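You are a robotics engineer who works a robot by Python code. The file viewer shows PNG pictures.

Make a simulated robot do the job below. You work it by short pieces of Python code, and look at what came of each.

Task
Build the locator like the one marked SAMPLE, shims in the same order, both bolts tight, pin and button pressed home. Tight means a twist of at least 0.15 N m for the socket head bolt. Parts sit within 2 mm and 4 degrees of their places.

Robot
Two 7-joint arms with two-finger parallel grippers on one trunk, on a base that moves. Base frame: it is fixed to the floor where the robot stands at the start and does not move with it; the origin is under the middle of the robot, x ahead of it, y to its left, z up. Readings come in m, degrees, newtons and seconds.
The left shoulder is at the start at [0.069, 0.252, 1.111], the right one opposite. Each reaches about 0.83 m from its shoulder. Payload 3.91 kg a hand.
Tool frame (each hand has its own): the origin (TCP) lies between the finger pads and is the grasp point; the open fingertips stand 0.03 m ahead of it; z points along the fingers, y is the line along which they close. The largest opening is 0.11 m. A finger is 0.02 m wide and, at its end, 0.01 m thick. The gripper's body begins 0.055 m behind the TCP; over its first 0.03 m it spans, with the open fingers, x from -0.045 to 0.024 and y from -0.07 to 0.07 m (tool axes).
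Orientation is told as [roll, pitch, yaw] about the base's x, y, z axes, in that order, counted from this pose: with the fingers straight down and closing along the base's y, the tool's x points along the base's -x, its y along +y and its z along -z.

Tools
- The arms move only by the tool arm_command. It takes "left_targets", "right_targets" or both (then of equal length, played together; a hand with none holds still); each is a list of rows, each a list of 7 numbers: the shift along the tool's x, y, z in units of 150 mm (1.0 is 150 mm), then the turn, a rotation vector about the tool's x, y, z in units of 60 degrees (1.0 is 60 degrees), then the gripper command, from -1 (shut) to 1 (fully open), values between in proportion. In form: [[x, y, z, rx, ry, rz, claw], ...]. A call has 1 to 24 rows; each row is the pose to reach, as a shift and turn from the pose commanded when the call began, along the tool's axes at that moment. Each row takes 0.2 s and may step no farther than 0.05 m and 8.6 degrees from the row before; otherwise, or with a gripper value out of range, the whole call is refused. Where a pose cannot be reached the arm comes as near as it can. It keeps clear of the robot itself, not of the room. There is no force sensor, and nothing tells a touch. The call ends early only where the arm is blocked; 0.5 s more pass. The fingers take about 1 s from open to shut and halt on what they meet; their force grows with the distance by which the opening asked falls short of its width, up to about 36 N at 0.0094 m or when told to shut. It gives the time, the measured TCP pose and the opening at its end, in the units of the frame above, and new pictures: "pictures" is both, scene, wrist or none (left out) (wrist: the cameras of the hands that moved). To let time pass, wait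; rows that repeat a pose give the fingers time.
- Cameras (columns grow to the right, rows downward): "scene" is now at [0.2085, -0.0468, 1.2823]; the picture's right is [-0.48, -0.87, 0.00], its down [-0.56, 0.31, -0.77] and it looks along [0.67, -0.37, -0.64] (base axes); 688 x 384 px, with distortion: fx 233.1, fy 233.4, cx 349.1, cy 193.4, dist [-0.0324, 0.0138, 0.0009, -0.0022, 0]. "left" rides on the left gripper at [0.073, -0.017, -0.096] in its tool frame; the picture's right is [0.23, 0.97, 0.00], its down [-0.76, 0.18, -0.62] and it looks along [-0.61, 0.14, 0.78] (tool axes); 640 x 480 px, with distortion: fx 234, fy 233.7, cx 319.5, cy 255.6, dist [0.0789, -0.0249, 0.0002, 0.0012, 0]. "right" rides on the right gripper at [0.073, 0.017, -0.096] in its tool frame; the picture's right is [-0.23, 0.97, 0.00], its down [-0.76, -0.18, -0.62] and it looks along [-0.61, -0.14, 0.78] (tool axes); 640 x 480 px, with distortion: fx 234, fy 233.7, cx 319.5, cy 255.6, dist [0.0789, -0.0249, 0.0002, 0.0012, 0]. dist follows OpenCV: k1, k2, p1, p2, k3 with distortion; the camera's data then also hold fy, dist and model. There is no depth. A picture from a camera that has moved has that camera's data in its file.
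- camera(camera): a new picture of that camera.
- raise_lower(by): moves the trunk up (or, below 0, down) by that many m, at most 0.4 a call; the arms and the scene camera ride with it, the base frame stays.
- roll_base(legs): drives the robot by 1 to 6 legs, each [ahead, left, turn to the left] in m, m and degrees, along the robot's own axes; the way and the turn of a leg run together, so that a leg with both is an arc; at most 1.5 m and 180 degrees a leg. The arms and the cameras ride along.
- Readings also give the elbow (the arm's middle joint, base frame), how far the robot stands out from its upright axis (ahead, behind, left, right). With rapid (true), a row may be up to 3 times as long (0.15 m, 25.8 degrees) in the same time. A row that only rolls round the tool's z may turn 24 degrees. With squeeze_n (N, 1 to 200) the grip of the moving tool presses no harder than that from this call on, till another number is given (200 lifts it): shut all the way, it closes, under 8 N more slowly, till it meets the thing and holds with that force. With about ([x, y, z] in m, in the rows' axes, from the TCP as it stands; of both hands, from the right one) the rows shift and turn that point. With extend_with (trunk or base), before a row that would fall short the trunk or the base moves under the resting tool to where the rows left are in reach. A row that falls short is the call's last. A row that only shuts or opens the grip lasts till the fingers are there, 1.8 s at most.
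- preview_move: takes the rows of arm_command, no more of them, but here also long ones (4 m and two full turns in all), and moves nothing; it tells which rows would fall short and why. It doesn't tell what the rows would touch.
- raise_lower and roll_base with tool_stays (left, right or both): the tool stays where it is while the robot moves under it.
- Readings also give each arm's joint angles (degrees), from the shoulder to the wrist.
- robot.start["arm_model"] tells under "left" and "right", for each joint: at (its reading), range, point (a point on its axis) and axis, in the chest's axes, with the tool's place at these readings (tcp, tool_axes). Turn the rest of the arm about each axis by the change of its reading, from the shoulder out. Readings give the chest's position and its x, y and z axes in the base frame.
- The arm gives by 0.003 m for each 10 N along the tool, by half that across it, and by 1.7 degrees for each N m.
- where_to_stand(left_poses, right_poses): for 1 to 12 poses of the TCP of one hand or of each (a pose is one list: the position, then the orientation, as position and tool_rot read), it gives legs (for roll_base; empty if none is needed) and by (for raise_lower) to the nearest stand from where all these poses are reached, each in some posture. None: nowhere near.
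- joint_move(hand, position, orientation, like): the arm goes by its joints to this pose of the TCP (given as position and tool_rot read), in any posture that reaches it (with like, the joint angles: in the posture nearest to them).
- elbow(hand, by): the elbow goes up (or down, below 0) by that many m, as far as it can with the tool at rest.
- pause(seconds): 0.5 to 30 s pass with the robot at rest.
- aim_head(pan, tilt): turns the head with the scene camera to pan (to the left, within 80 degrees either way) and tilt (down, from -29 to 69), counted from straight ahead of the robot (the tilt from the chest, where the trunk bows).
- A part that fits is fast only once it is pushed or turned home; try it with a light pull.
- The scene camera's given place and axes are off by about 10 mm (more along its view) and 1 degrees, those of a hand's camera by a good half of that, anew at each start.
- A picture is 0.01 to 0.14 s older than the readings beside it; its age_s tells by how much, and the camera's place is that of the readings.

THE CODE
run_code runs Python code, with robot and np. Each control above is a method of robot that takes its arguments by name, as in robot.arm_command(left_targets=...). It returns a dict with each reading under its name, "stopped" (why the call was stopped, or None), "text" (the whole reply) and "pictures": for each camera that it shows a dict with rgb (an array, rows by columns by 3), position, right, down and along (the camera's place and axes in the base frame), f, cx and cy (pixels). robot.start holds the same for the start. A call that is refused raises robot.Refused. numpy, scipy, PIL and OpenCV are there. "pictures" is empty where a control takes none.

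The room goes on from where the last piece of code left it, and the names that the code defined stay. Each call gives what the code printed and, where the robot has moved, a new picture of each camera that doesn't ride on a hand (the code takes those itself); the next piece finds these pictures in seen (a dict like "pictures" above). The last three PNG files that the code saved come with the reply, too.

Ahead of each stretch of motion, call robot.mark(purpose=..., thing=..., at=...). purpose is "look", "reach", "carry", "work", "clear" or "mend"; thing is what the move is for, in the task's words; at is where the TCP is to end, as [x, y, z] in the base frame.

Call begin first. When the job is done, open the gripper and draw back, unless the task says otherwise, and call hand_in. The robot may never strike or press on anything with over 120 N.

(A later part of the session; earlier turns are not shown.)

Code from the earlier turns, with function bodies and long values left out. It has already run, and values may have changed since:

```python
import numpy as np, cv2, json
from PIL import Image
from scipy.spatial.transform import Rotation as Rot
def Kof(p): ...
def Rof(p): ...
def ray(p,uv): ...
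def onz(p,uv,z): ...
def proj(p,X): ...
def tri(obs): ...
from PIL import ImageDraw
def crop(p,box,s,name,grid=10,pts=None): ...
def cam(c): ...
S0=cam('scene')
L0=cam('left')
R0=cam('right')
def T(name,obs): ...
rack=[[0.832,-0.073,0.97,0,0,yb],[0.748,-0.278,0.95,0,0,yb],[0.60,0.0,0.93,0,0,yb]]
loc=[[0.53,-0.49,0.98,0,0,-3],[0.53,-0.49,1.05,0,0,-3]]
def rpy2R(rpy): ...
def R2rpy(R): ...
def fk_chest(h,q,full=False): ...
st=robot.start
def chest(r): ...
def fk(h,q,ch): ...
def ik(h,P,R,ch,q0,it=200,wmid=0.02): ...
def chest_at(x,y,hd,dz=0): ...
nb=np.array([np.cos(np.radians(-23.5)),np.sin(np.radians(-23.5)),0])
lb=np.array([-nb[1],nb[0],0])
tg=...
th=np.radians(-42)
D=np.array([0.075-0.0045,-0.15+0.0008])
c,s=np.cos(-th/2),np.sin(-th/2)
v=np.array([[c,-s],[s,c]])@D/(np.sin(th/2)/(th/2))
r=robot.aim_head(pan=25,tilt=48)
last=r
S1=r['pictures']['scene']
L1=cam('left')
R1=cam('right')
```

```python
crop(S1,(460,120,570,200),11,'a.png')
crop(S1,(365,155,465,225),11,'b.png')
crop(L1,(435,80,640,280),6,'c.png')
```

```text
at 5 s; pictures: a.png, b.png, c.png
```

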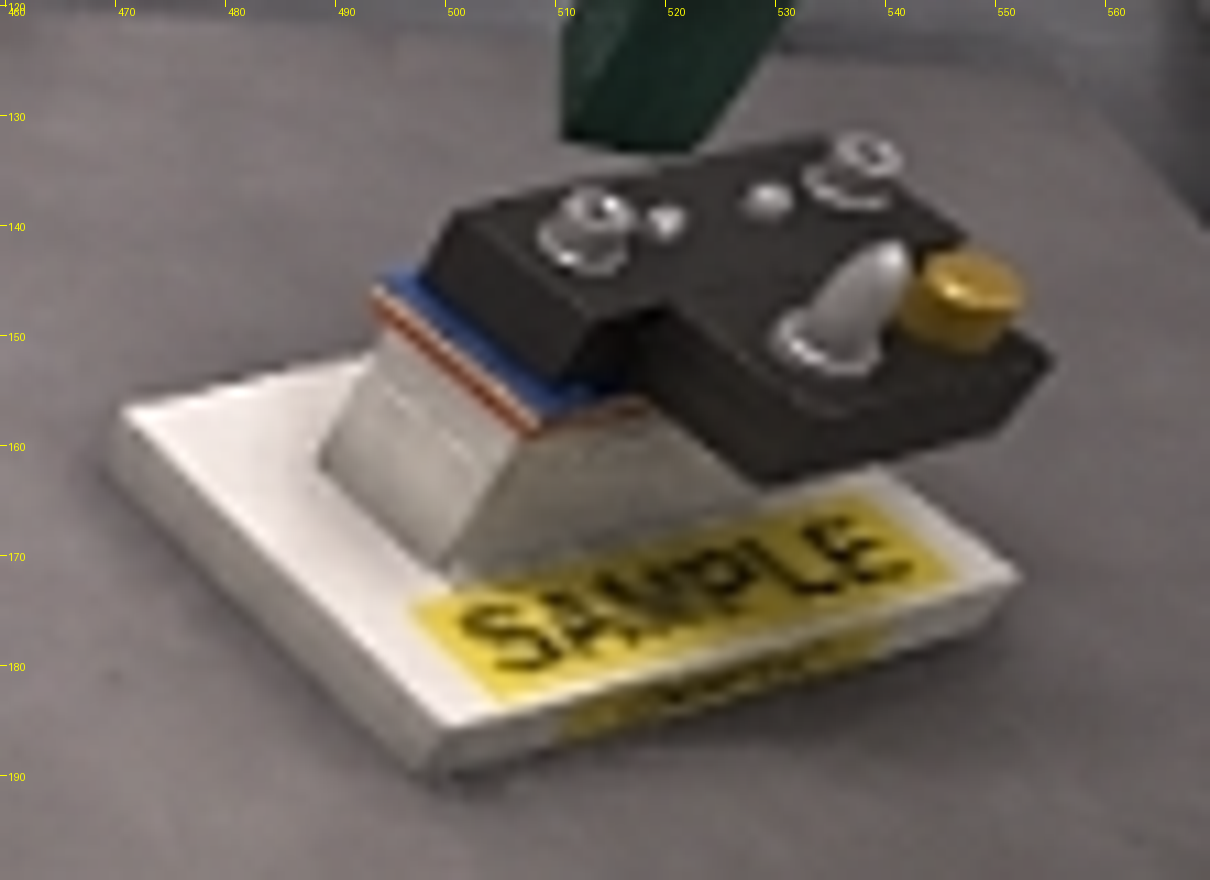

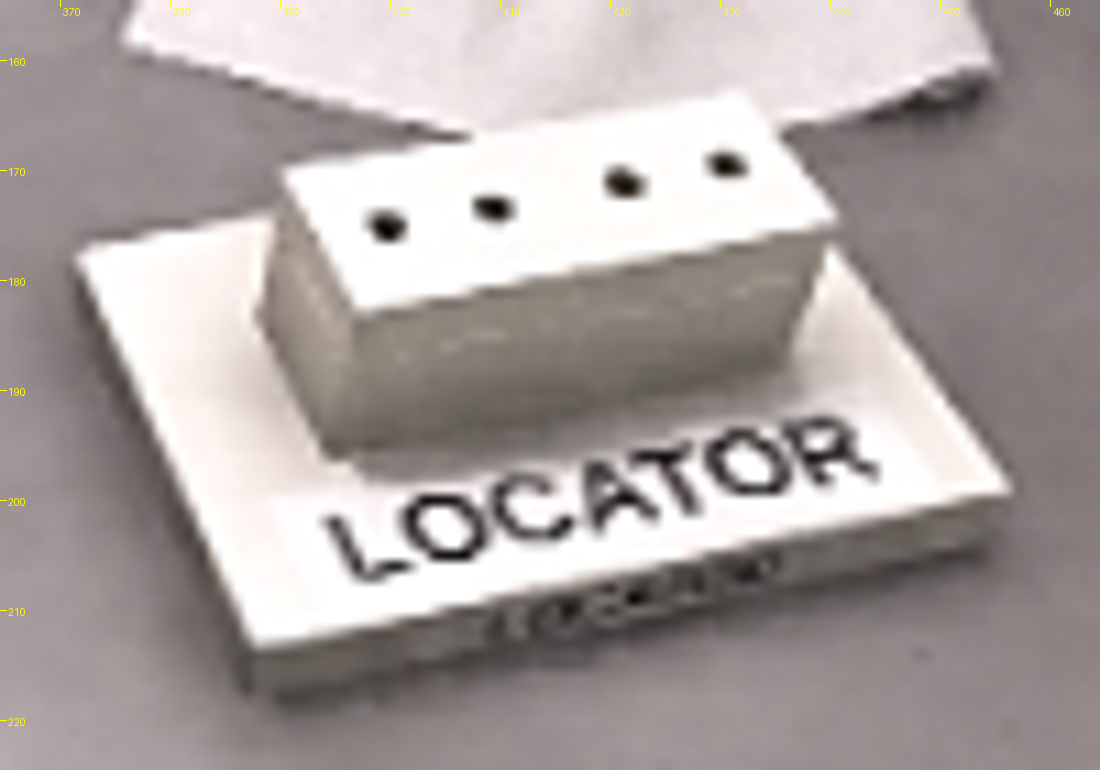

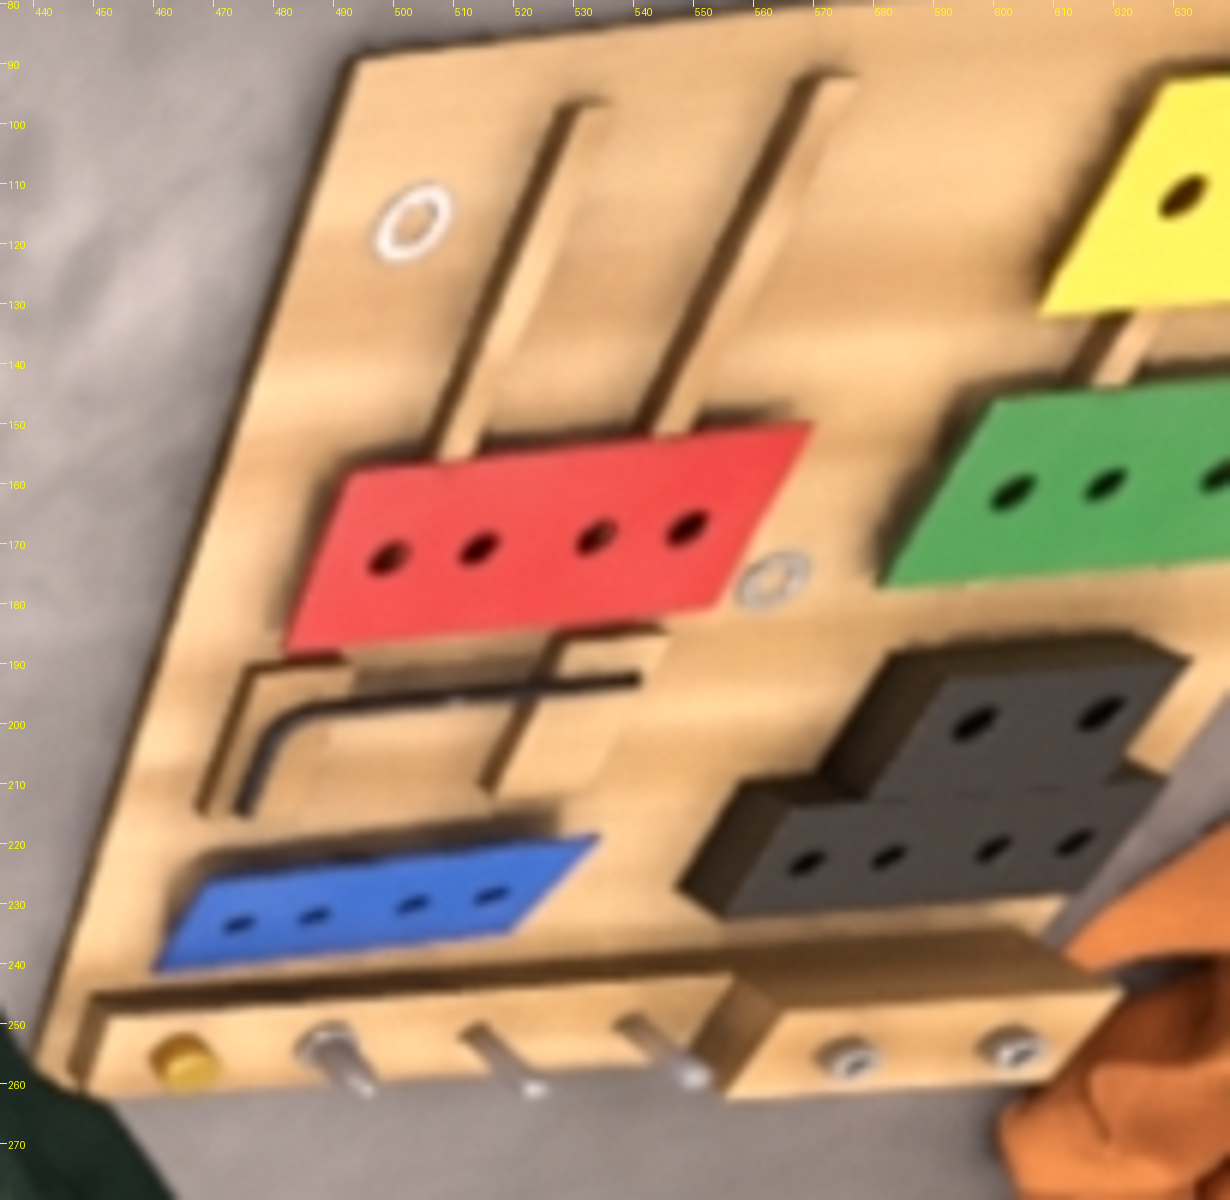

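```python
from scipy.spatial.transform import Slerp
def meas(r,h): return np.array(r[h+'_position'],float),rpy2R(r[h+'_tool_rot'])
def G(gap): return float(np.clip(gap/0.055-1,-1,1))
cmd={h:[meas(last,h)[0],rpy2R([0,0,-42.7]),1.0] for h in('left','right')}
def dense(start,wps,blend=0.03):
    # wps: list of dict(P,R,g,v): straight legs with rounded corners
    Ps=[start[0]]+[np.array(w['P'],float) for w in wps]
    Rs=[start[1]];gs=[start[2]]
    for w in wps: Rs.append(w.get('R',Rs[-1]));gs.append(w.get('g',gs[-1]))
    sl=Slerp(np.arange(len(Ps)),Rot.from_matrix(np.array(Rs)));n=len(wps);N=200
    s=np.linspace(0,n,n*N+1);Pa=np.array(Ps)
    P=np.stack([np.interp(s,np.arange(n+1),Pa[:,k]) for k in range(3)],1)
    for i in range(1,n):
        b=wps[i-1].get('b',blend);l0=np.linalg.norm(Ps[i]-Ps[i-1]);l1=np.linalg.norm(Ps[i+1]-Ps[i])
        if b<=0 or l0<1e-5 or l1<1e-5: continue
        k0=int(N*min(.48,b/l0));k1=int(N*min(.48,b/l1))
        if k0<1 or k1<1: continue
        A=P[i*N-k0].copy();B=Ps[i];C=P[i*N+k1].copy()
        t=np.r_[np.linspace(0,.5,k0+1)[:-1],np.linspace(.5,1,k1+1)][:,None]
        P[i*N-k0:i*N+k1+1]=(1-t)**2*A+2*t*(1-t)*B+t*t*C
    R=sl(s);g=np.interp(s,np.arange(n+1),gs)
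    v=np.repeat([w.get('v',0.044) for w in wps],N);wv=np.repeat([w.get('w',8.0) for w in wps],N)
    dl=np.linalg.norm(np.diff(P,axis=0),axis=1);da=np.degrees((R[:-1].inv()*R[1:]).magnitude())
    c=np.maximum(np.maximum(dl/v,da/wv),np.abs(np.diff(g))/0.5)+1e-7
    return P,R,g,np.r_[0,np.cumsum(c)]
def sample(dn,n=None,ramp=1.0):
    P,R,g,c=dn;L=c[-1]
    if n is None: n=int(np.ceil(L+ramp))
    ta=min(max(min(ramp*1.5,n-L),1e-6),n/2);vm=L/(n-ta);t=np.arange(1,n+1,dtype=float)
    d=np.where(t<ta,vm*t*t/(2*ta),np.where(t>n-ta,L-vm*(n-t)**2/(2*ta),vm*(t-ta/2)))
    x=np.interp(d,c,np.arange(len(c)));out=[]
    for xi in x:
        i=min(int(xi),len(c)-2);f=xi-i
        Ri=R[i]*Rot.from_rotvec((R[i].inv()*R[i+1]).as_rotvec()*f)
        out.append((P[i]*(1-f)+P[i+1]*f,Ri.as_matrix(),float(g[i]*(1-f)+g[i+1]*f)))
    return out
def torows(h,poses):
    P0,R0_,_=cmd[h]
    return [[*map(float,R0_.T@(P-P0)/0.15),*map(float,np.degrees(Rot.from_matrix(R0_.T@R).as_rotvec())/60),float(np.clip(g,-1,1))] for P,R,g in poses]
def plan(left=None,right=None,ramp=1.0):
    d={h:dense(cmd[h],w) for h,w in(('left',left),('right',right)) if w}
    n=max(int(np.ceil(x[3][-1]+ramp)) for x in d.values())
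    return {h:sample(x,n,ramp) for h,x in d.items()}
def prev(pl):
    n=len(next(iter(pl.values())));idx=np.unique(np.linspace(0,n-1,min(n,24)).round().astype(int))
    r=robot.preview_move(**{h+'_targets':torows(h,[p[i] for i in idx]) for h,p in pl.items()});print(n,'rows:',r['text']);return r
LOG=[]
def status(r,hs=('left','right')):
    for h in hs:
        P,R=meas(r,h)
        print(f"{h} t={r['time']} P={P} rot={r[h+'_tool_rot']} gap={r[h+'_finger_gap']} dP(mm)={((P-cmd[h][0])*1000).round(1)} dR={np.degrees(Rot.from_matrix(R@cmd[h][1].T).as_rotvec()).round(2)} q={r[h+'_joint angles']}")
def run(pl,quiet=False,**kw):
    global last
    n=len(next(iter(pl.values())));k=int(np.ceil(n/24));edges=np.linspace(0,n,k+1).round().astype(int)
    for a,b in zip(edges[:-1],edges[1:]):
        r=robot.arm_command(**{h+'_targets':torows(h,p[a:b]) for h,p in pl.items()},**kw);last=r
        for h,p in pl.items(): cmd[h]=list(p[b-1])
        LOG.append(({h:list(cmd[h]) for h in pl},{k_:v for k_,v in r.items() if k_!='pictures'}))
        if r['stopped']:
            print('STOPPED',r['stopped'],r['text']);break
    if not quiet: status(r,pl.keys())
    return r
def W(P,rpy=None,**k):
    d=dict(P=np.array(P,float),**k)
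    if rpy is not None: d['R']=rpy2R(rpy)
    return d
PIC={'S0':('scene',S0),'L0':('left',L0),'R0':('right',R0),'S1':('scene',S1),'L1':('left',L1),'R1':('right',R1)}
RD={}
def shot(name,c,n=1):
    ims=[]
    for i in range(n):
        r=robot.camera(camera=c);p=r['pictures'][c];ims.append(p['rgb'].astype(float))
    p=dict(p);p['rgb']=np.mean(ims,0).round().astype(np.uint8);PIC[name]=(c,p);RD[name]={k:v for k,v in last.items() if k!='pictures'};return p
T('samp FL',[(S0,(496.8,173.6)),(R0,(149,262.5)),(S1,(500.5,185.5))])
T('samp FR',[(S0,(528.3,159.7)),(R0,(90,274.3)),(S1,(552,172))])
T('samp button',[(S0,(524,139)),(R0,(91.5,299.5)),(S1,(548,144.7))])
T('samp pin',[(S0,(519.8,136.5)),(R0,(100,302)),(S1,(541,142))])
T('samp shim FL',[(S0,(498,152.3)),(R0,(138,288)),(S1,(508,158))])
T('samp shim BL',[(S0,(484.5,145)),(R0,(151.5,301.5)),(S1,(493,146))])
T('samp bolt1',[(S0,(500,137.5)),(R0,(129.5,307.5)),(S1,(514,138.3))])
```

```text
samp FL [ 0.4769 -0.6831  0.9018] [array([0.5, 0.1]), array([-0.8,  1.9]), array([-1.1,  1.8])]
samp FR [ 0.4688 -0.817   0.9141] [array([ 0.2, -0.2]), array([-0.5,  1.1]), array([-0.6,  1.3])]
samp button [ 0.4856 -0.7629  0.9883] [array([ 0.5, -0.1]), array([0.1, 1.9]), array([-0.3,  1.9])]
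samp pin [ 0.4842 -0.7295  1.0034] [array([0.8, 0.1]), array([-0. ,  2.1]), array([-0.8,  1.8])]
samp shim FL [ 0.5063 -0.6993  0.9523] [array([0.6, 0. ]), array([-0.7,  2.1]), array([-1.2,  2. ])]
samp shim BL [ 0.5496 -0.6958  0.9552] [array([0.5, 0.2]), array([-0.4,  1.7]), array([-0.8,  1.4])]
samp bolt1 [ 0.523  -0.7069  0.9902] [array([ 0.3, -0.4]), array([-0.9,  1.4]), array([-1.2,  1.9])]
at 5 s; pictures: none, as the robot has not moved
```

```python
CAM0={'left':(np.array([0.073,-0.017,-0.096]),np.array([[0.23,0.97,0],[-0.76,0.18,-0.62],[-0.61,0.14,0.78]]).T),'right':(np.array([0.073,0.017,-0.096]),np.array([[-0.23,0.97,0],[-0.76,-0.18,-0.62],[-0.61,-0.14,0.78]]).T)}
for h,p in (('left',L1),('right',R1)):
    P,R=meas(last,h);CAM0[h]=(R.T@(p['position']-P),R.T@Rof(p));print(h,CAM0[h])
def virt(h,P,R):
    p=dict(L1 if h=='left' else R1);c,Rc=CAM0[h];Rw=R@Rc
    p.update(position=np.array(P)+R@c,right=Rw[:,0],down=Rw[:,1],along=Rw[:,2]);return p
Pr=[0.488,-0.70,1.05];rr=[0,-52,-48]
v=virt('right',Pr,rpy2R(rr));print(v['position'],proj(v,[[0.506,-0.699,0.95],[0.55,-0.696,0.95],[0.484,-0.73,1.0],[0.52,-0.78,0.99],[0.477,-0.683,0.9]]))
Pl=[0.715,-0.165,1.06]
v=virt('left',Pl,rpy2R([0,0,-24]));print(proj(v,[[0.832,-0.073,0.95],[0.748,-0.278,0.93],[0.60,0.0,0.91],[0.518,-0.179,0.9],[0.785,-0.195,0.95]]))
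pl=plan(left=[W(Pl,[0,0,-24])],right=[W([0.42,-0.64,1.12],[0,-42,-47]),W(Pr,rr,v=0.03)])
r=prev(pl)
```

```text
left (array([ 0.0732, -0.0171, -0.0946]), array([[ 0.2275, -0.7626, -0.6055],
       [ 0.9738,  0.1783,  0.1414],
       [ 0.0001, -0.6218,  0.7832]]))
right (array([ 0.0731,  0.0158, -0.0966]), array([[-0.2248, -0.7626, -0.6065],
       [ 0.9744, -0.1764, -0.1393],
       [-0.0008, -0.6223,  0.7828]]))
[ 0.4187 -0.5994  1.0519] [[ 316.7796   66.5184]
 [ 376.4001   83.4236]
 [ 274.4116  178.884 ]
 [ 288.1139  190.6258]
 [ 259.261  -102.5967]]
[[ 419.2049  262.829 ]
 [ 222.5562  219.8289]
 [ 547.1447  -76.5203]
 [ 234.8897 -163.5124]
 [ 304.4547  246.3467]]
13 rows: right hand would fall short: row 8, 9, 10, 11, 12, 13 (row 8: joint 2 at its end (1 is at the shoulder); short by 0.01 m and 1.0 degrees; another posture of the arm reaches the last pose; with extend_with the robot looks for a place from which the rows are in reach)
at 5 s; pictures: scene
```

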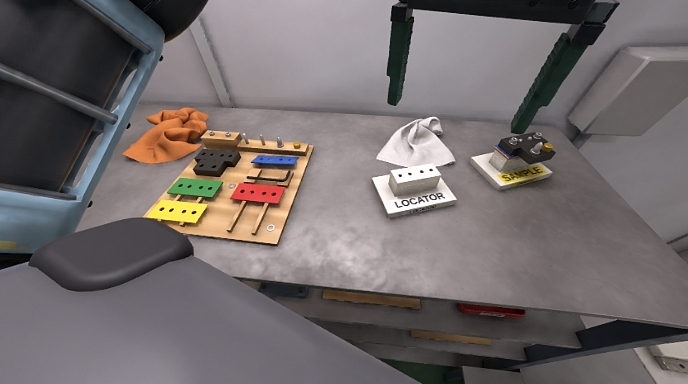

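```python
for rr_,mid in [([0,-52,-48],[0.42,-0.64,1.14]),([0,-40,-48],None),([0,-30,-48],None),([0,-45,-65],None),([0,-45,-30],None)]:
    wp=[W(mid,[0,-5,-47])] if mid else []
    print(rr_,mid);prev(plan(right=wp+[W(Pr,rr_,v=0.04)]))
ch=chest(last)
for q0 in ([60,40,0,60,0,60,-90],[120,30,-80,70,-80,90,-90],[26,135,50,118,-29,96,-125],[20,20,0,90,0,0,0]):
    q,e=ik('right',Pr,rpy2R(rr),ch,q0);P_,R_,pts,ax=fk_chest('right',q,True);print(q.round(0),round(e,4),'elbow',ch[0]+ch[1]@pts[3])
```

```text
[0, -52, -48] [0.42, -0.64, 1.14]
15 rows: right hand would fall short: row 6, 7, 8, 9, 10, 11, 12, 13, 14, 15 (row 6: joint 2 at its end (1 is at the shoulder); short by 0.015 m and 0.0 degrees; another posture of the arm reaches the last pose; with extend_with the robot looks for a place from which the rows are in reach)
[0, -40, -48] None
13 rows: right hand would fall short: row 10, 11, 12, 13 (row 10: joint 2 at its end (1 is at the shoulder); short by 0.021 m and 2.0 degrees; another posture of the arm reaches the last pose; with extend_with the robot looks for a place from which the rows are in reach)
[0, -30, -48] None
13 rows: right hand would fall short: row 9, 10, 11, 12, 13 (row 9: joint 2 at its end (1 is at the shoulder); short by 0.007 m and 0.0 degrees; another posture of the arm reaches the last pose; with extend_with the robot looks for a place from which the rows are in reach)
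[0, -45, -65] None
13 rows: right hand would fall short: row 9, 10, 11, 12, 13 (row 9: joint 2 at its end (1 is at the shoulder); short by 0.026 m and 3.0 degrees; another posture of the arm reaches the last pose; with extend_with the robot looks for a place from which the rows are in reach)
[0, -45, -30] None
13 rows: right hand would fall short: row 12, 13 (row 12: joint 2 at its end (1 is at the shoulder); short by 0.02 m and 2.0 degrees; another posture of the arm reaches the last pose; with extend_with the robot looks for a place from which the rows are in reach)
[ 95.  14. -45.  91.  17. -95.  47.] 0.0 elbow [ 0.1329 -0.6352  0.9992]
[ 132.   26.  -98.   91. -129.   72. -101.] 0.0 elbow [ 0.0917 -0.6753  1.1764]
[ -48.  147.   81.   92. -129.   73. -100.] 0.0779 elbow [ 0.0538 -0.6916  1.1736]
[ 99.  18. -52.  91.  22. -93.  52.] 0.0 elbow [ 0.1236 -0.6496  1.0195]
at 5 s; pictures: scene
```

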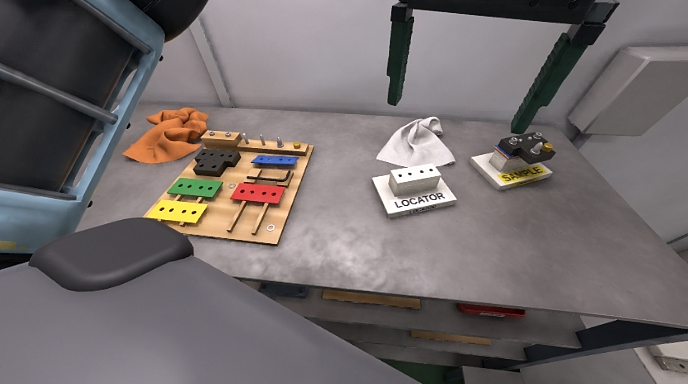

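```python
for uv in [(283,35),(220,95),(152,160)]: print('bottom',onz(R1,uv,0.03))
for z in (0.6,0.8,1.0,1.15): print(z,[onz(R1,uv,z)[:2] for uv in [(245,3),(130,115),(15,225)]])
q0=np.array(last['right_joint angles'])
Pm=[0.43,-0.65,1.13];rm=[0,-45,-48]
q1,e=ik('right',Pm,rpy2R(rm),ch,[132,26,-98,91,-129,72,-101]);print(q1,e)
for t in np.linspace(0,1,9):
    q=q0+(q1-q0)*t;P_,R_,pts,ax=fk_chest('right',q,True);print(round(t,2),'tcp',ch[0]+ch[1]@P_,'elbow',ch[0]+ch[1]@pts[3],R2rpy(ch[1]@R_).round(0))
```

```text
bottom [-0.0842 -0.4634  0.03  ]
bottom [-0.2242 -0.7925  0.03  ]
bottom [-0.4159 -1.2663  0.03  ]
0.6 [array([-0.0997, -0.4601]), array([-0.265 , -0.8181]), array([-0.5289, -1.4022])]
0.8 [array([-0.0504, -0.4569]), array([-0.1703, -0.7166]), array([-0.3618, -1.1403])]
1.0 [array([-0.0011, -0.4538]), array([-0.0756, -0.6152]), array([-0.1947, -0.8785])]
1.15 [array([ 0.0358, -0.4514]), array([-0.0046, -0.5391]), array([-0.0693, -0.6821])]
[ 139.8152   29.7976  -90.0974  100.8467 -114.0332   85.9694 -103.4208] 2.35028974530421e-16
0.0 tcp [ 0.1219 -0.5104  1.2328] elbow [-0.1766 -0.562   1.3637] [ -0.  -0. -43.]
0.12 tcp [ 0.0812 -0.5998  1.2402] elbow [-0.2472 -0.573   1.304 ] [ 11.  -8. -60.]
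0.25 tcp [ 0.05   -0.6742  1.2142] elbow [-0.2819 -0.5945  1.2286] [ 22.  -9. -73.]
0.38 tcp [ 0.0569 -0.7282  1.1664] elbow [-0.2756 -0.6264  1.1556] [ 30.  -7. -79.]
0.5 tcp [ 0.1098 -0.756   1.1198] elbow [-0.2318 -0.6633  1.1032] [ 34.  -5. -80.]
0.62 tcp [ 0.1947 -0.7542  1.0922] elbow [-0.1613 -0.696   1.0837] [ 33.  -7. -76.]
0.75 tcp [ 0.2877 -0.7266  1.0878] elbow [-0.0792 -0.7141  1.1013] [ 27. -15. -70.]
0.88 tcp [ 0.3689 -0.6865  1.1013] elbow [-0.0009 -0.7089  1.1506] [ 18. -28. -62.]
1.0 tcp [ 0.43 -0.65  1.13] elbow [ 0.0618 -0.6758  1.2193] [ -0. -45. -48.]
at 5 s; pictures: none, as the robot has not moved
```

```python
for Pl,rl in [([0.505,-0.685,1.05],[0,-50,-55]),([0.51,-0.685,1.05],[0,-50,-62])]:
    v=virt('left',Pl,rpy2R(rl));print(v['position'],proj(v,[[0.506,-0.699,0.95],[0.55,-0.696,0.95],[0.484,-0.73,1.0],[0.52,-0.78,0.99],[0.477,-0.683,0.9]]))
    R_=rpy2R(rl);print('tips',[np.array(Pl)+R_@np.array([0.01,s*0.06,0.03]) for s in(-1,1)])
    pl=plan(left=[W(Pl,rl)]);prev(pl)
    print(ik('left',Pl,rpy2R(rl),ch,last['left_joint angles']))
```

```text
[ 0.4224 -0.5969  1.0547] [[335.1018  78.3785]
 [381.4708 120.0822]
 [257.6468 160.8181]
 [269.069  179.5932]
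 [337.5964 -96.9725]]
tips [array([ 0.4653, -0.733 ,  1.0231]), array([ 0.5636, -0.6641,  1.0231])]
9 rows: every row is in reach
(array([ 131.372 ,   -3.4396,  -98.3462,   63.9534, -119.6821,   61.2184, -113.2228]), np.float64(5.091955837769898e-16))
[ 0.4388 -0.5875  1.0547] [[ 330.6513   74.6528]
 [ 384.918   114.1116]
 [ 256.3671  162.245 ]
 [ 276.7013  182.1601]
 [ 322.931  -100.7883]]
tips [array([ 0.4648, -0.7278,  1.0231]), array([ 0.5707, -0.6714,  1.0231])]
9 rows: every row is in reach
(array([ 130.6317,   -0.4496,  -97.3653,   65.4801, -117.4585,   56.1721, -120.8175]), np.float64(3.858416422374418e-16))
at 5 s; pictures: scene
```

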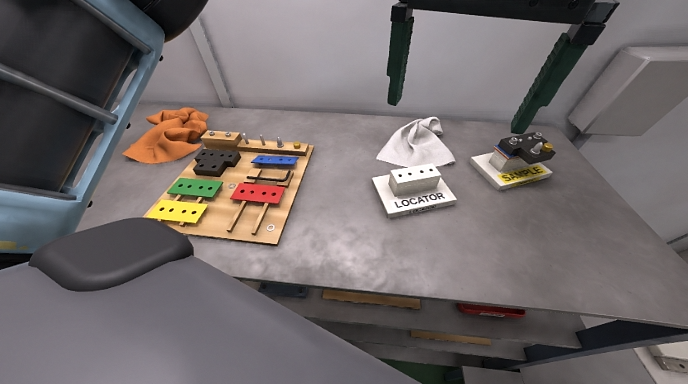

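```python
Pl,rl=[0.505,-0.685,1.052],[0,-50,-55]
robot.mark(purpose='look',thing='shim order of the SAMPLE',at=Pl)
r=run(plan(left=[W(Pl,rl,v=0.04)],ramp=1.5))
L2=shot('L2','left',4)
print({k:v for k,v in L2.items() if k!='rgb'})
Image.fromarray(L2['rgb']).rotate(180).resize((1280,960),Image.BICUBIC).save('a.png')
```

```text
left t=7.2 P=[ 0.5046 -0.6852  1.054 ] rot=[-0.2, -49.9, -54.5] gap=0.1098 dP(mm)=[-0.4 -0.2  2. ] dR=[0.01 0.16 0.35] q=[132.7, -3.9, -100.1, 63.7, -117.8, 60.5, -112.5]
{'position': array([ 0.4217, -0.5978,  1.0589]), 'right': array([ 0.7092,  0.6827, -0.1759]), 'down': array([0.1541, 0.0932, 0.9837]), 'along': array([ 0.6879, -0.7247, -0.0392]), 'f': 234.0, 'cx': 319.5, 'cy': 255.6, 'fy': 233.7, 'dist': array([ 0.0789, -0.0249,  0.0002,  0.0012,  0.    ]), 'model': 'radial', 'age_s': 0.02}
at 7 s; pictures: scene, a.png
```

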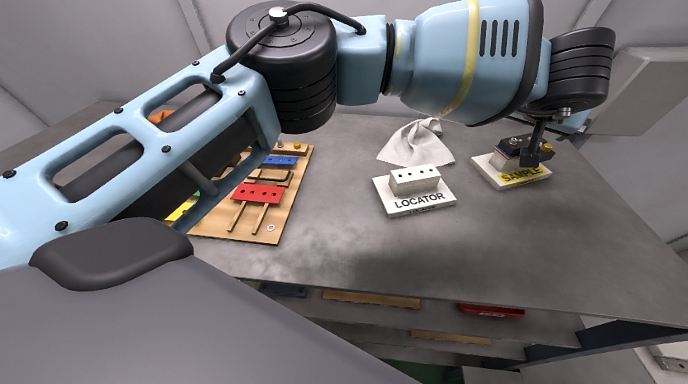

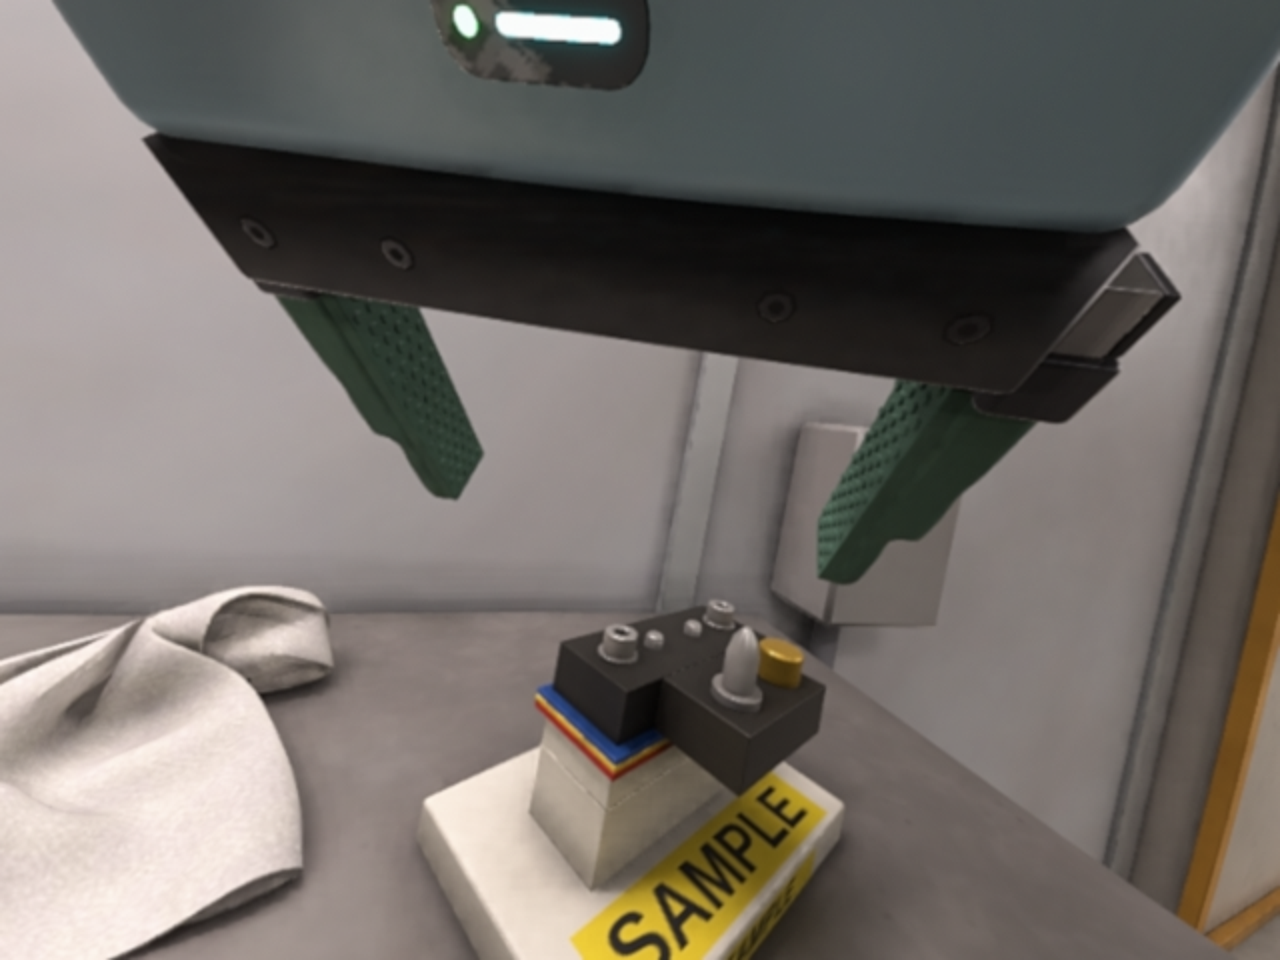

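```python
def cropr(p,box,s,name,grid=10,pts=None):
    # like crop but shown turned by 180 degrees; labels give true pixel coordinates
    x0,y0,x1,y1=[int(round(b)) for b in box]
    im=Image.fromarray(p['rgb']).crop((x0,y0,x1,y1)).resize((int((x1-x0)*s),int((y1-y0)*s)),Image.BICUBIC).rotate(180)
    d=ImageDraw.Draw(im);fx=lambda x:(x1-x-.5)*s;fy=lambda y:(y1-y-.5)*s
    if grid:
        for x in range(-(-x0//grid)*grid,x1,grid):
            X=fx(x); d.line([X,0,X,6],fill=(0,255,255)); d.text((X+2,6),str(x),fill=(0,255,255))
        for y in range(-(-y0//grid)*grid,y1,grid):
            Y=fy(y); d.line([0,Y,6,Y],fill=(0,255,255)); d.text((8,Y-4),str(y),fill=(0,255,255))
    if pts is not None:
        for u,v in pts:
            X=fx(u);Y=fy(v);d.ellipse([X-1.5,Y-1.5,X+1.5,Y+1.5],fill=(255,0,255))
    im.save(name)
L2=shot('L2','left',12)
cropr(L2,(220,70,380,190),8,'a.png')
cropr(L2,(300,80,380,145),15,'b.png')
cropr(L2,(260,135,350,190),14,'c.png')
```

```text
at 7 s; pictures: a.png, b.png, c.png
```

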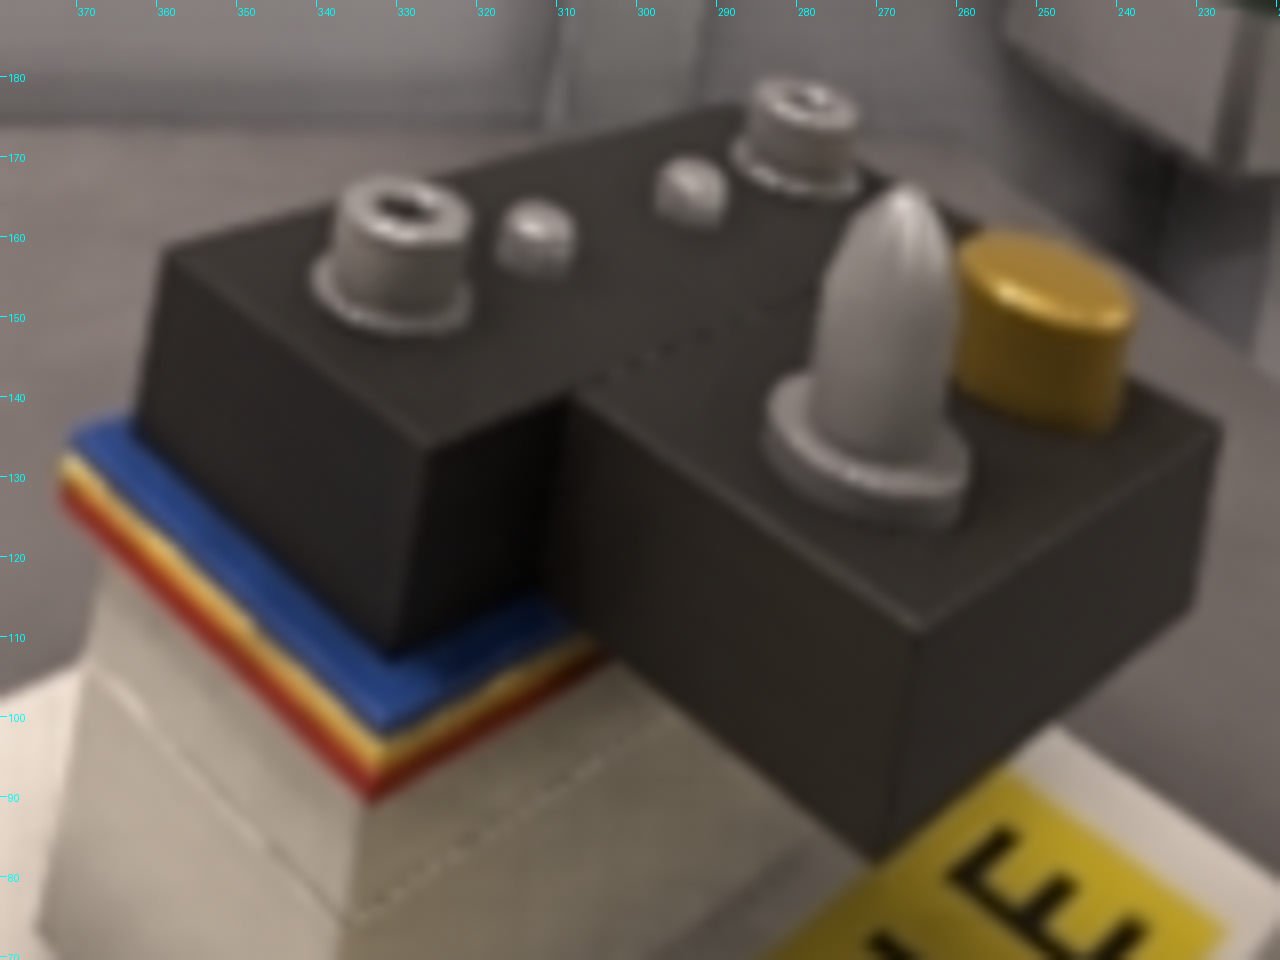

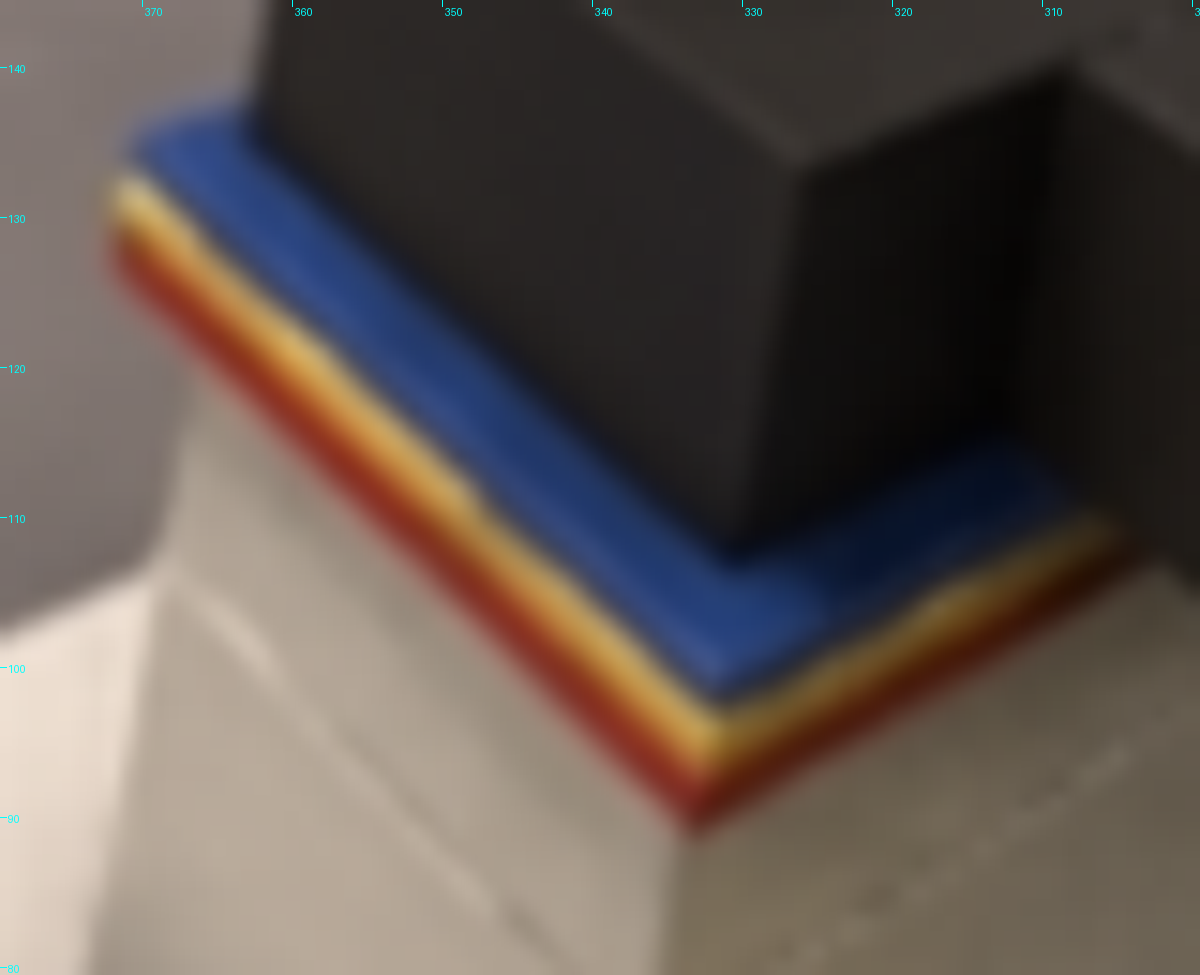

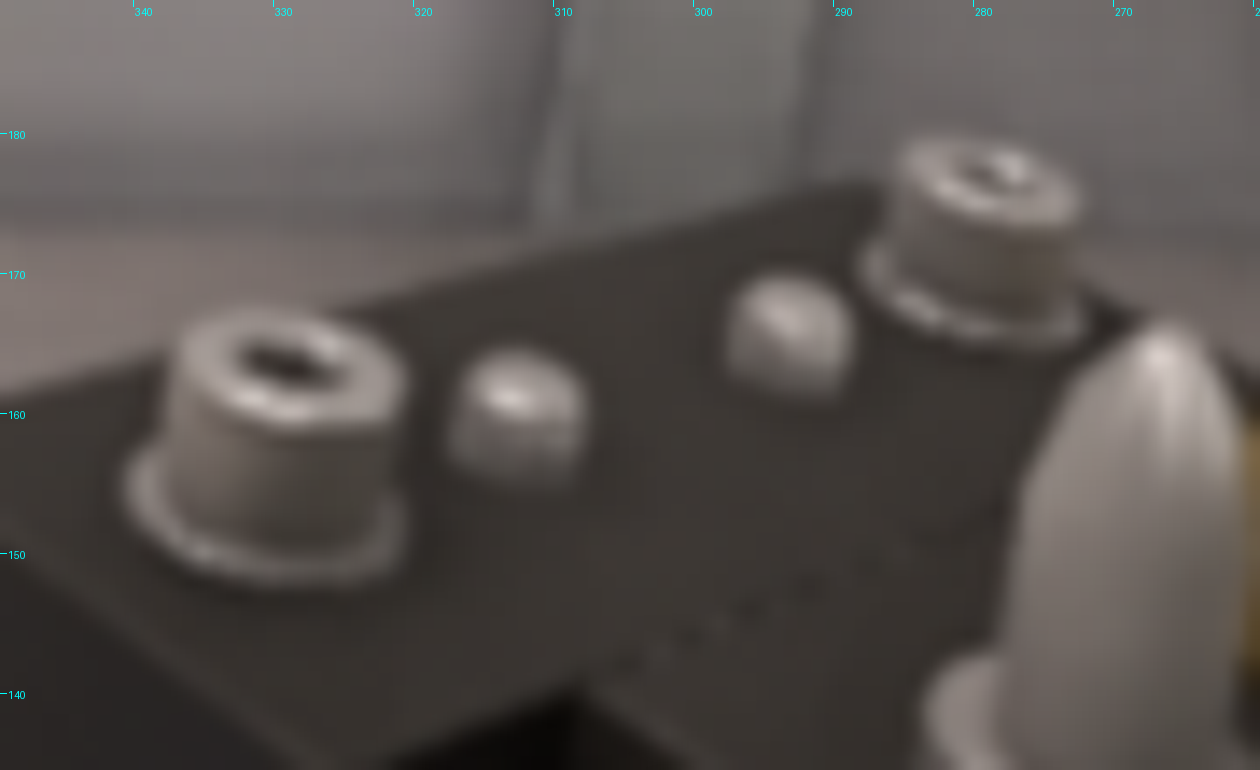

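```python
from scipy.ndimage import map_coordinates
def samp(p,uv,order=3):
    uv=np.asarray(uv,float);im=p['rgb'].astype(float)
    return np.stack([map_coordinates(im[...,k],[uv[...,1],uv[...,0]],order=order,mode='nearest') for k in range(3)],-1)
A=np.array([337,99.5]);B=np.array([347,108.7])
for o in np.arange(-7,9,0.75):
    pts=A+(B-A)*np.linspace(0,1,12)[:,None]+np.array([0,o]);print(round(o,2),samp(L2,pts).mean(0).round(0))
cropr(L2,(180,175,260,260),12,'a.png');cropr(L2,(385,220,465,300),12,'b.png')
Image.fromarray(L2['rgb'][150:360,120:520]).rotate(180).resize((1200,630),Image.BICUBIC).point(lambda v:min(255,v*2)).save('c.png')
```

```text
-7.0 [146.  95.  84.]
-6.25 [139.  74.  64.]
-5.5 [134.  58.  47.]
-4.75 [134.  51.  37.]
-4.0 [139.  54.  33.]
-3.25 [148.  68.  35.]
-2.5 [161.  89.  43.]
-1.75 [175. 113.  54.]
-1.0 [185. 133.  66.]
-0.25 [187. 145.  79.]
0.5 [177. 145.  89.]
1.25 [153. 131.  94.]
2.0 [118. 106.  92.]
2.75 [85. 82. 92.]
3.5 [63. 70. 98.]
4.25 [ 56.  69. 109.]
5.0 [ 53.  70. 118.]
5.75 [ 48.  68. 119.]
6.5 [ 41.  63. 115.]
7.25 [ 36.  59. 110.]
8.0 [ 34.  57. 107.]
8.75 [ 34.  56. 105.]
at 7 s; pictures: a.png, b.png, c.png
```

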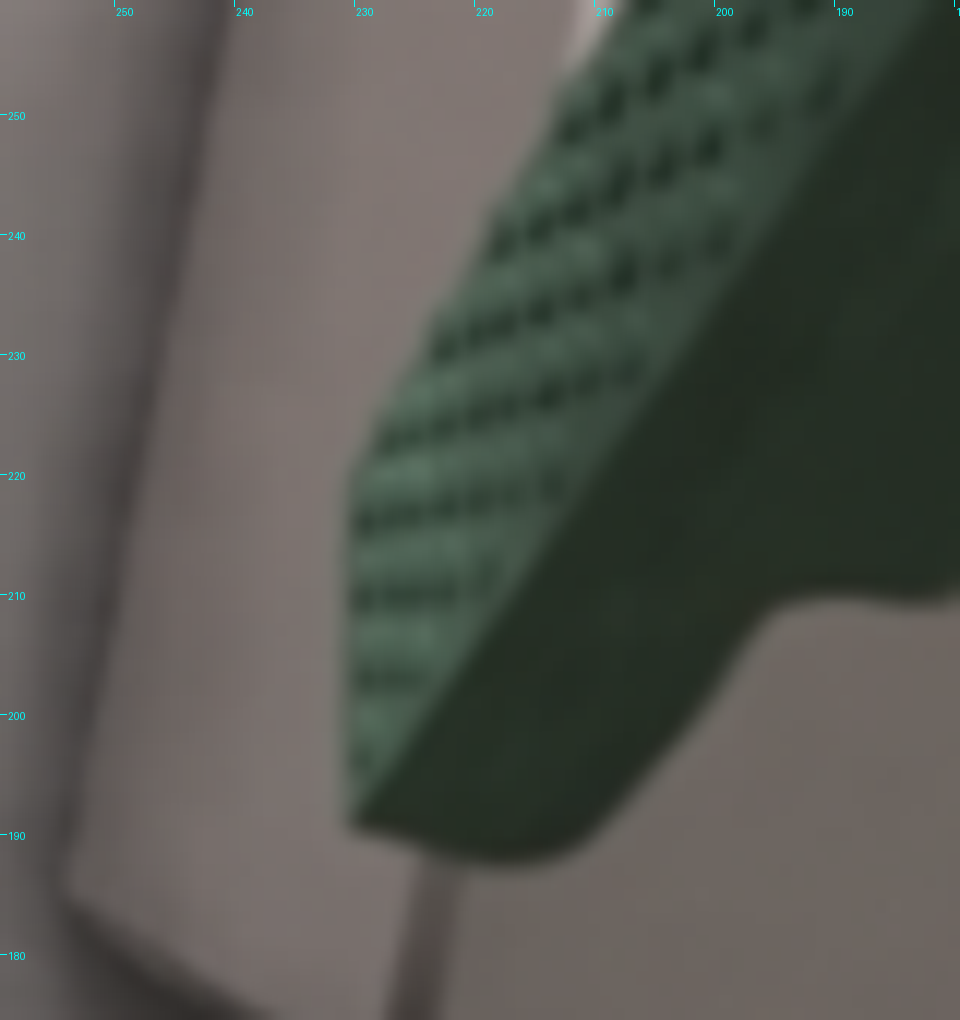

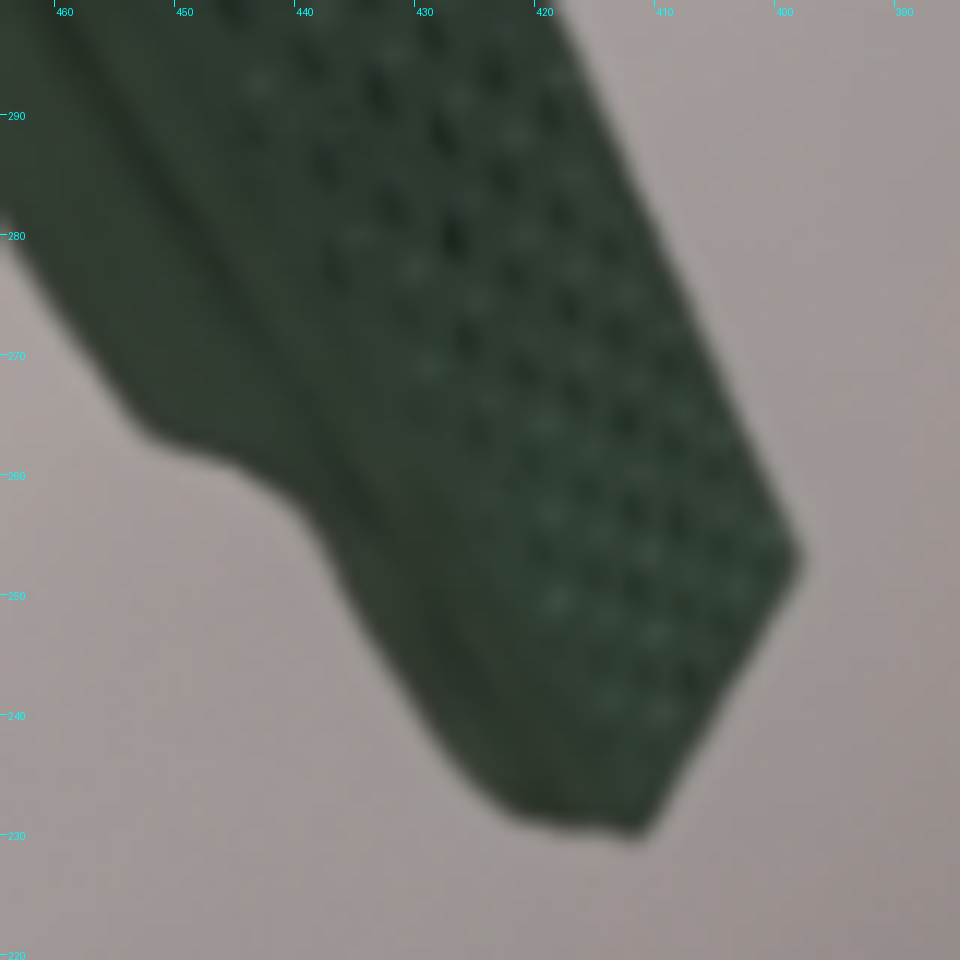

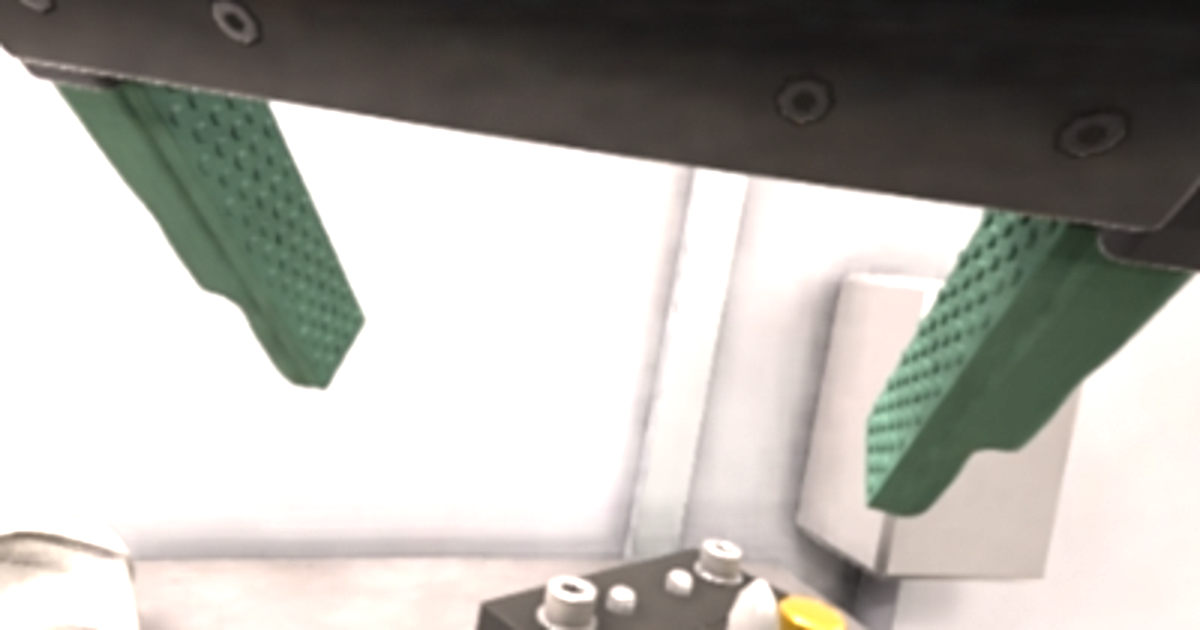

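```python
vt=virt('left',[0,0,0],np.eye(3))
FC={'mn':(230.5,190.8),'mf':(230.7,220.5),'pn':(410.8,229.3),'pf':(397.6,253)}
for k,uv in FC.items(): print(k,onz(vt,uv,0.03))
Pl,rl=[0.535,-0.50,1.02],[0,-8,-30]
robot.mark(purpose='look',thing='holes of the locator, on the way to the dowels',at=Pl)
pl=plan(left=[W([0.51,-0.62,1.06],[0,-35,-47]),W(Pl,rl)],ramp=1.5)
r=run(pl)
L3=shot('L3','left',4);S3=shot('S3','scene',1)
Image.fromarray(L3['rgb']).rotate(180).resize((1280,960),Image.BICUBIC).save('a.png')
```

```text
mn [ 0.0102 -0.0527  0.03  ]
mf [-0.0089 -0.0528  0.03  ]
pn [0.0099 0.0555 0.03  ]
pf [-0.009   0.0556  0.03  ]
left t=9.2 P=[ 0.5343 -0.4992  1.0194] rot=[-0.2, -8.2, -30.1] gap=0.1098 dP(mm)=[-0.7  0.8 -0.6] dR=[-0.27 -0.07 -0.13] q=[132.0, 15.7, -92.8, 78.7, -85.7, 90.9, -104.8]
at 9 s; pictures: scene, a.png
```

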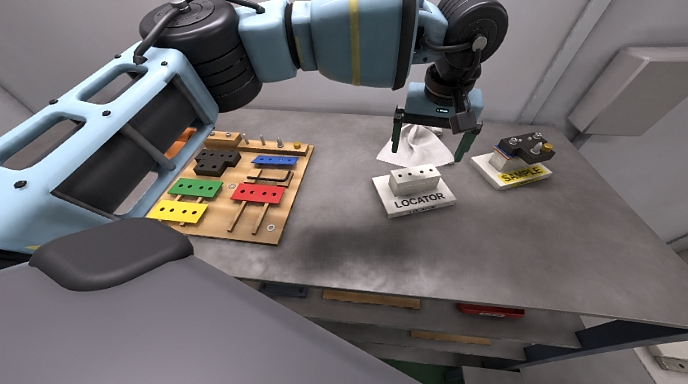

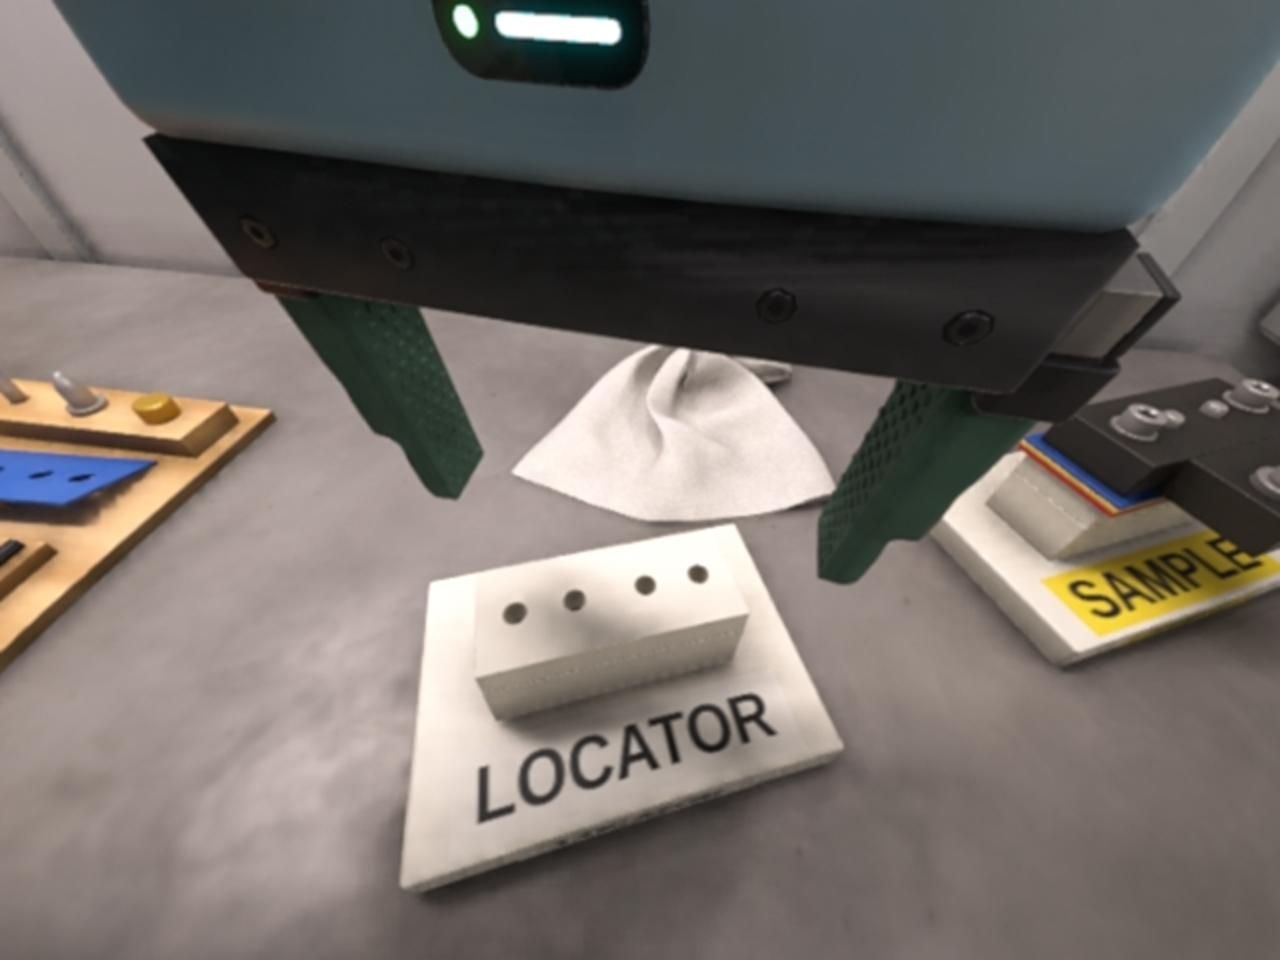

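```python
Pl,rl=[0.675,-0.165,1.03],[0,0,-10]
robot.mark(purpose='reach',thing='first dowel',at=[0.785,-0.195,0.965])
pl=plan(left=[W([0.59,-0.36,1.05],[0,-3,-20],b=0.1),W(Pl,rl)],ramp=1.5)
prev(pl)
r=run(pl)
L4=shot('L4','left',4);S4=shot('S4','scene',4)
Image.fromarray(L4['rgb']).rotate(180).resize((1280,960),Image.BICUBIC).save('a.png')
```

```text
10 rows: every row is in reach
left t=11.7 P=[ 0.675  -0.1645  1.0283] rot=[0.0, 0.0, -9.9] gap=0.1098 dP(mm)=[ 0.   0.5 -1.7] dR=[-0.  -0.   0.1] q=[137.9, 70.9, -93.4, 106.9, -79.8, 101.8, -110.5]
at 12 s; pictures: scene, a.png
```

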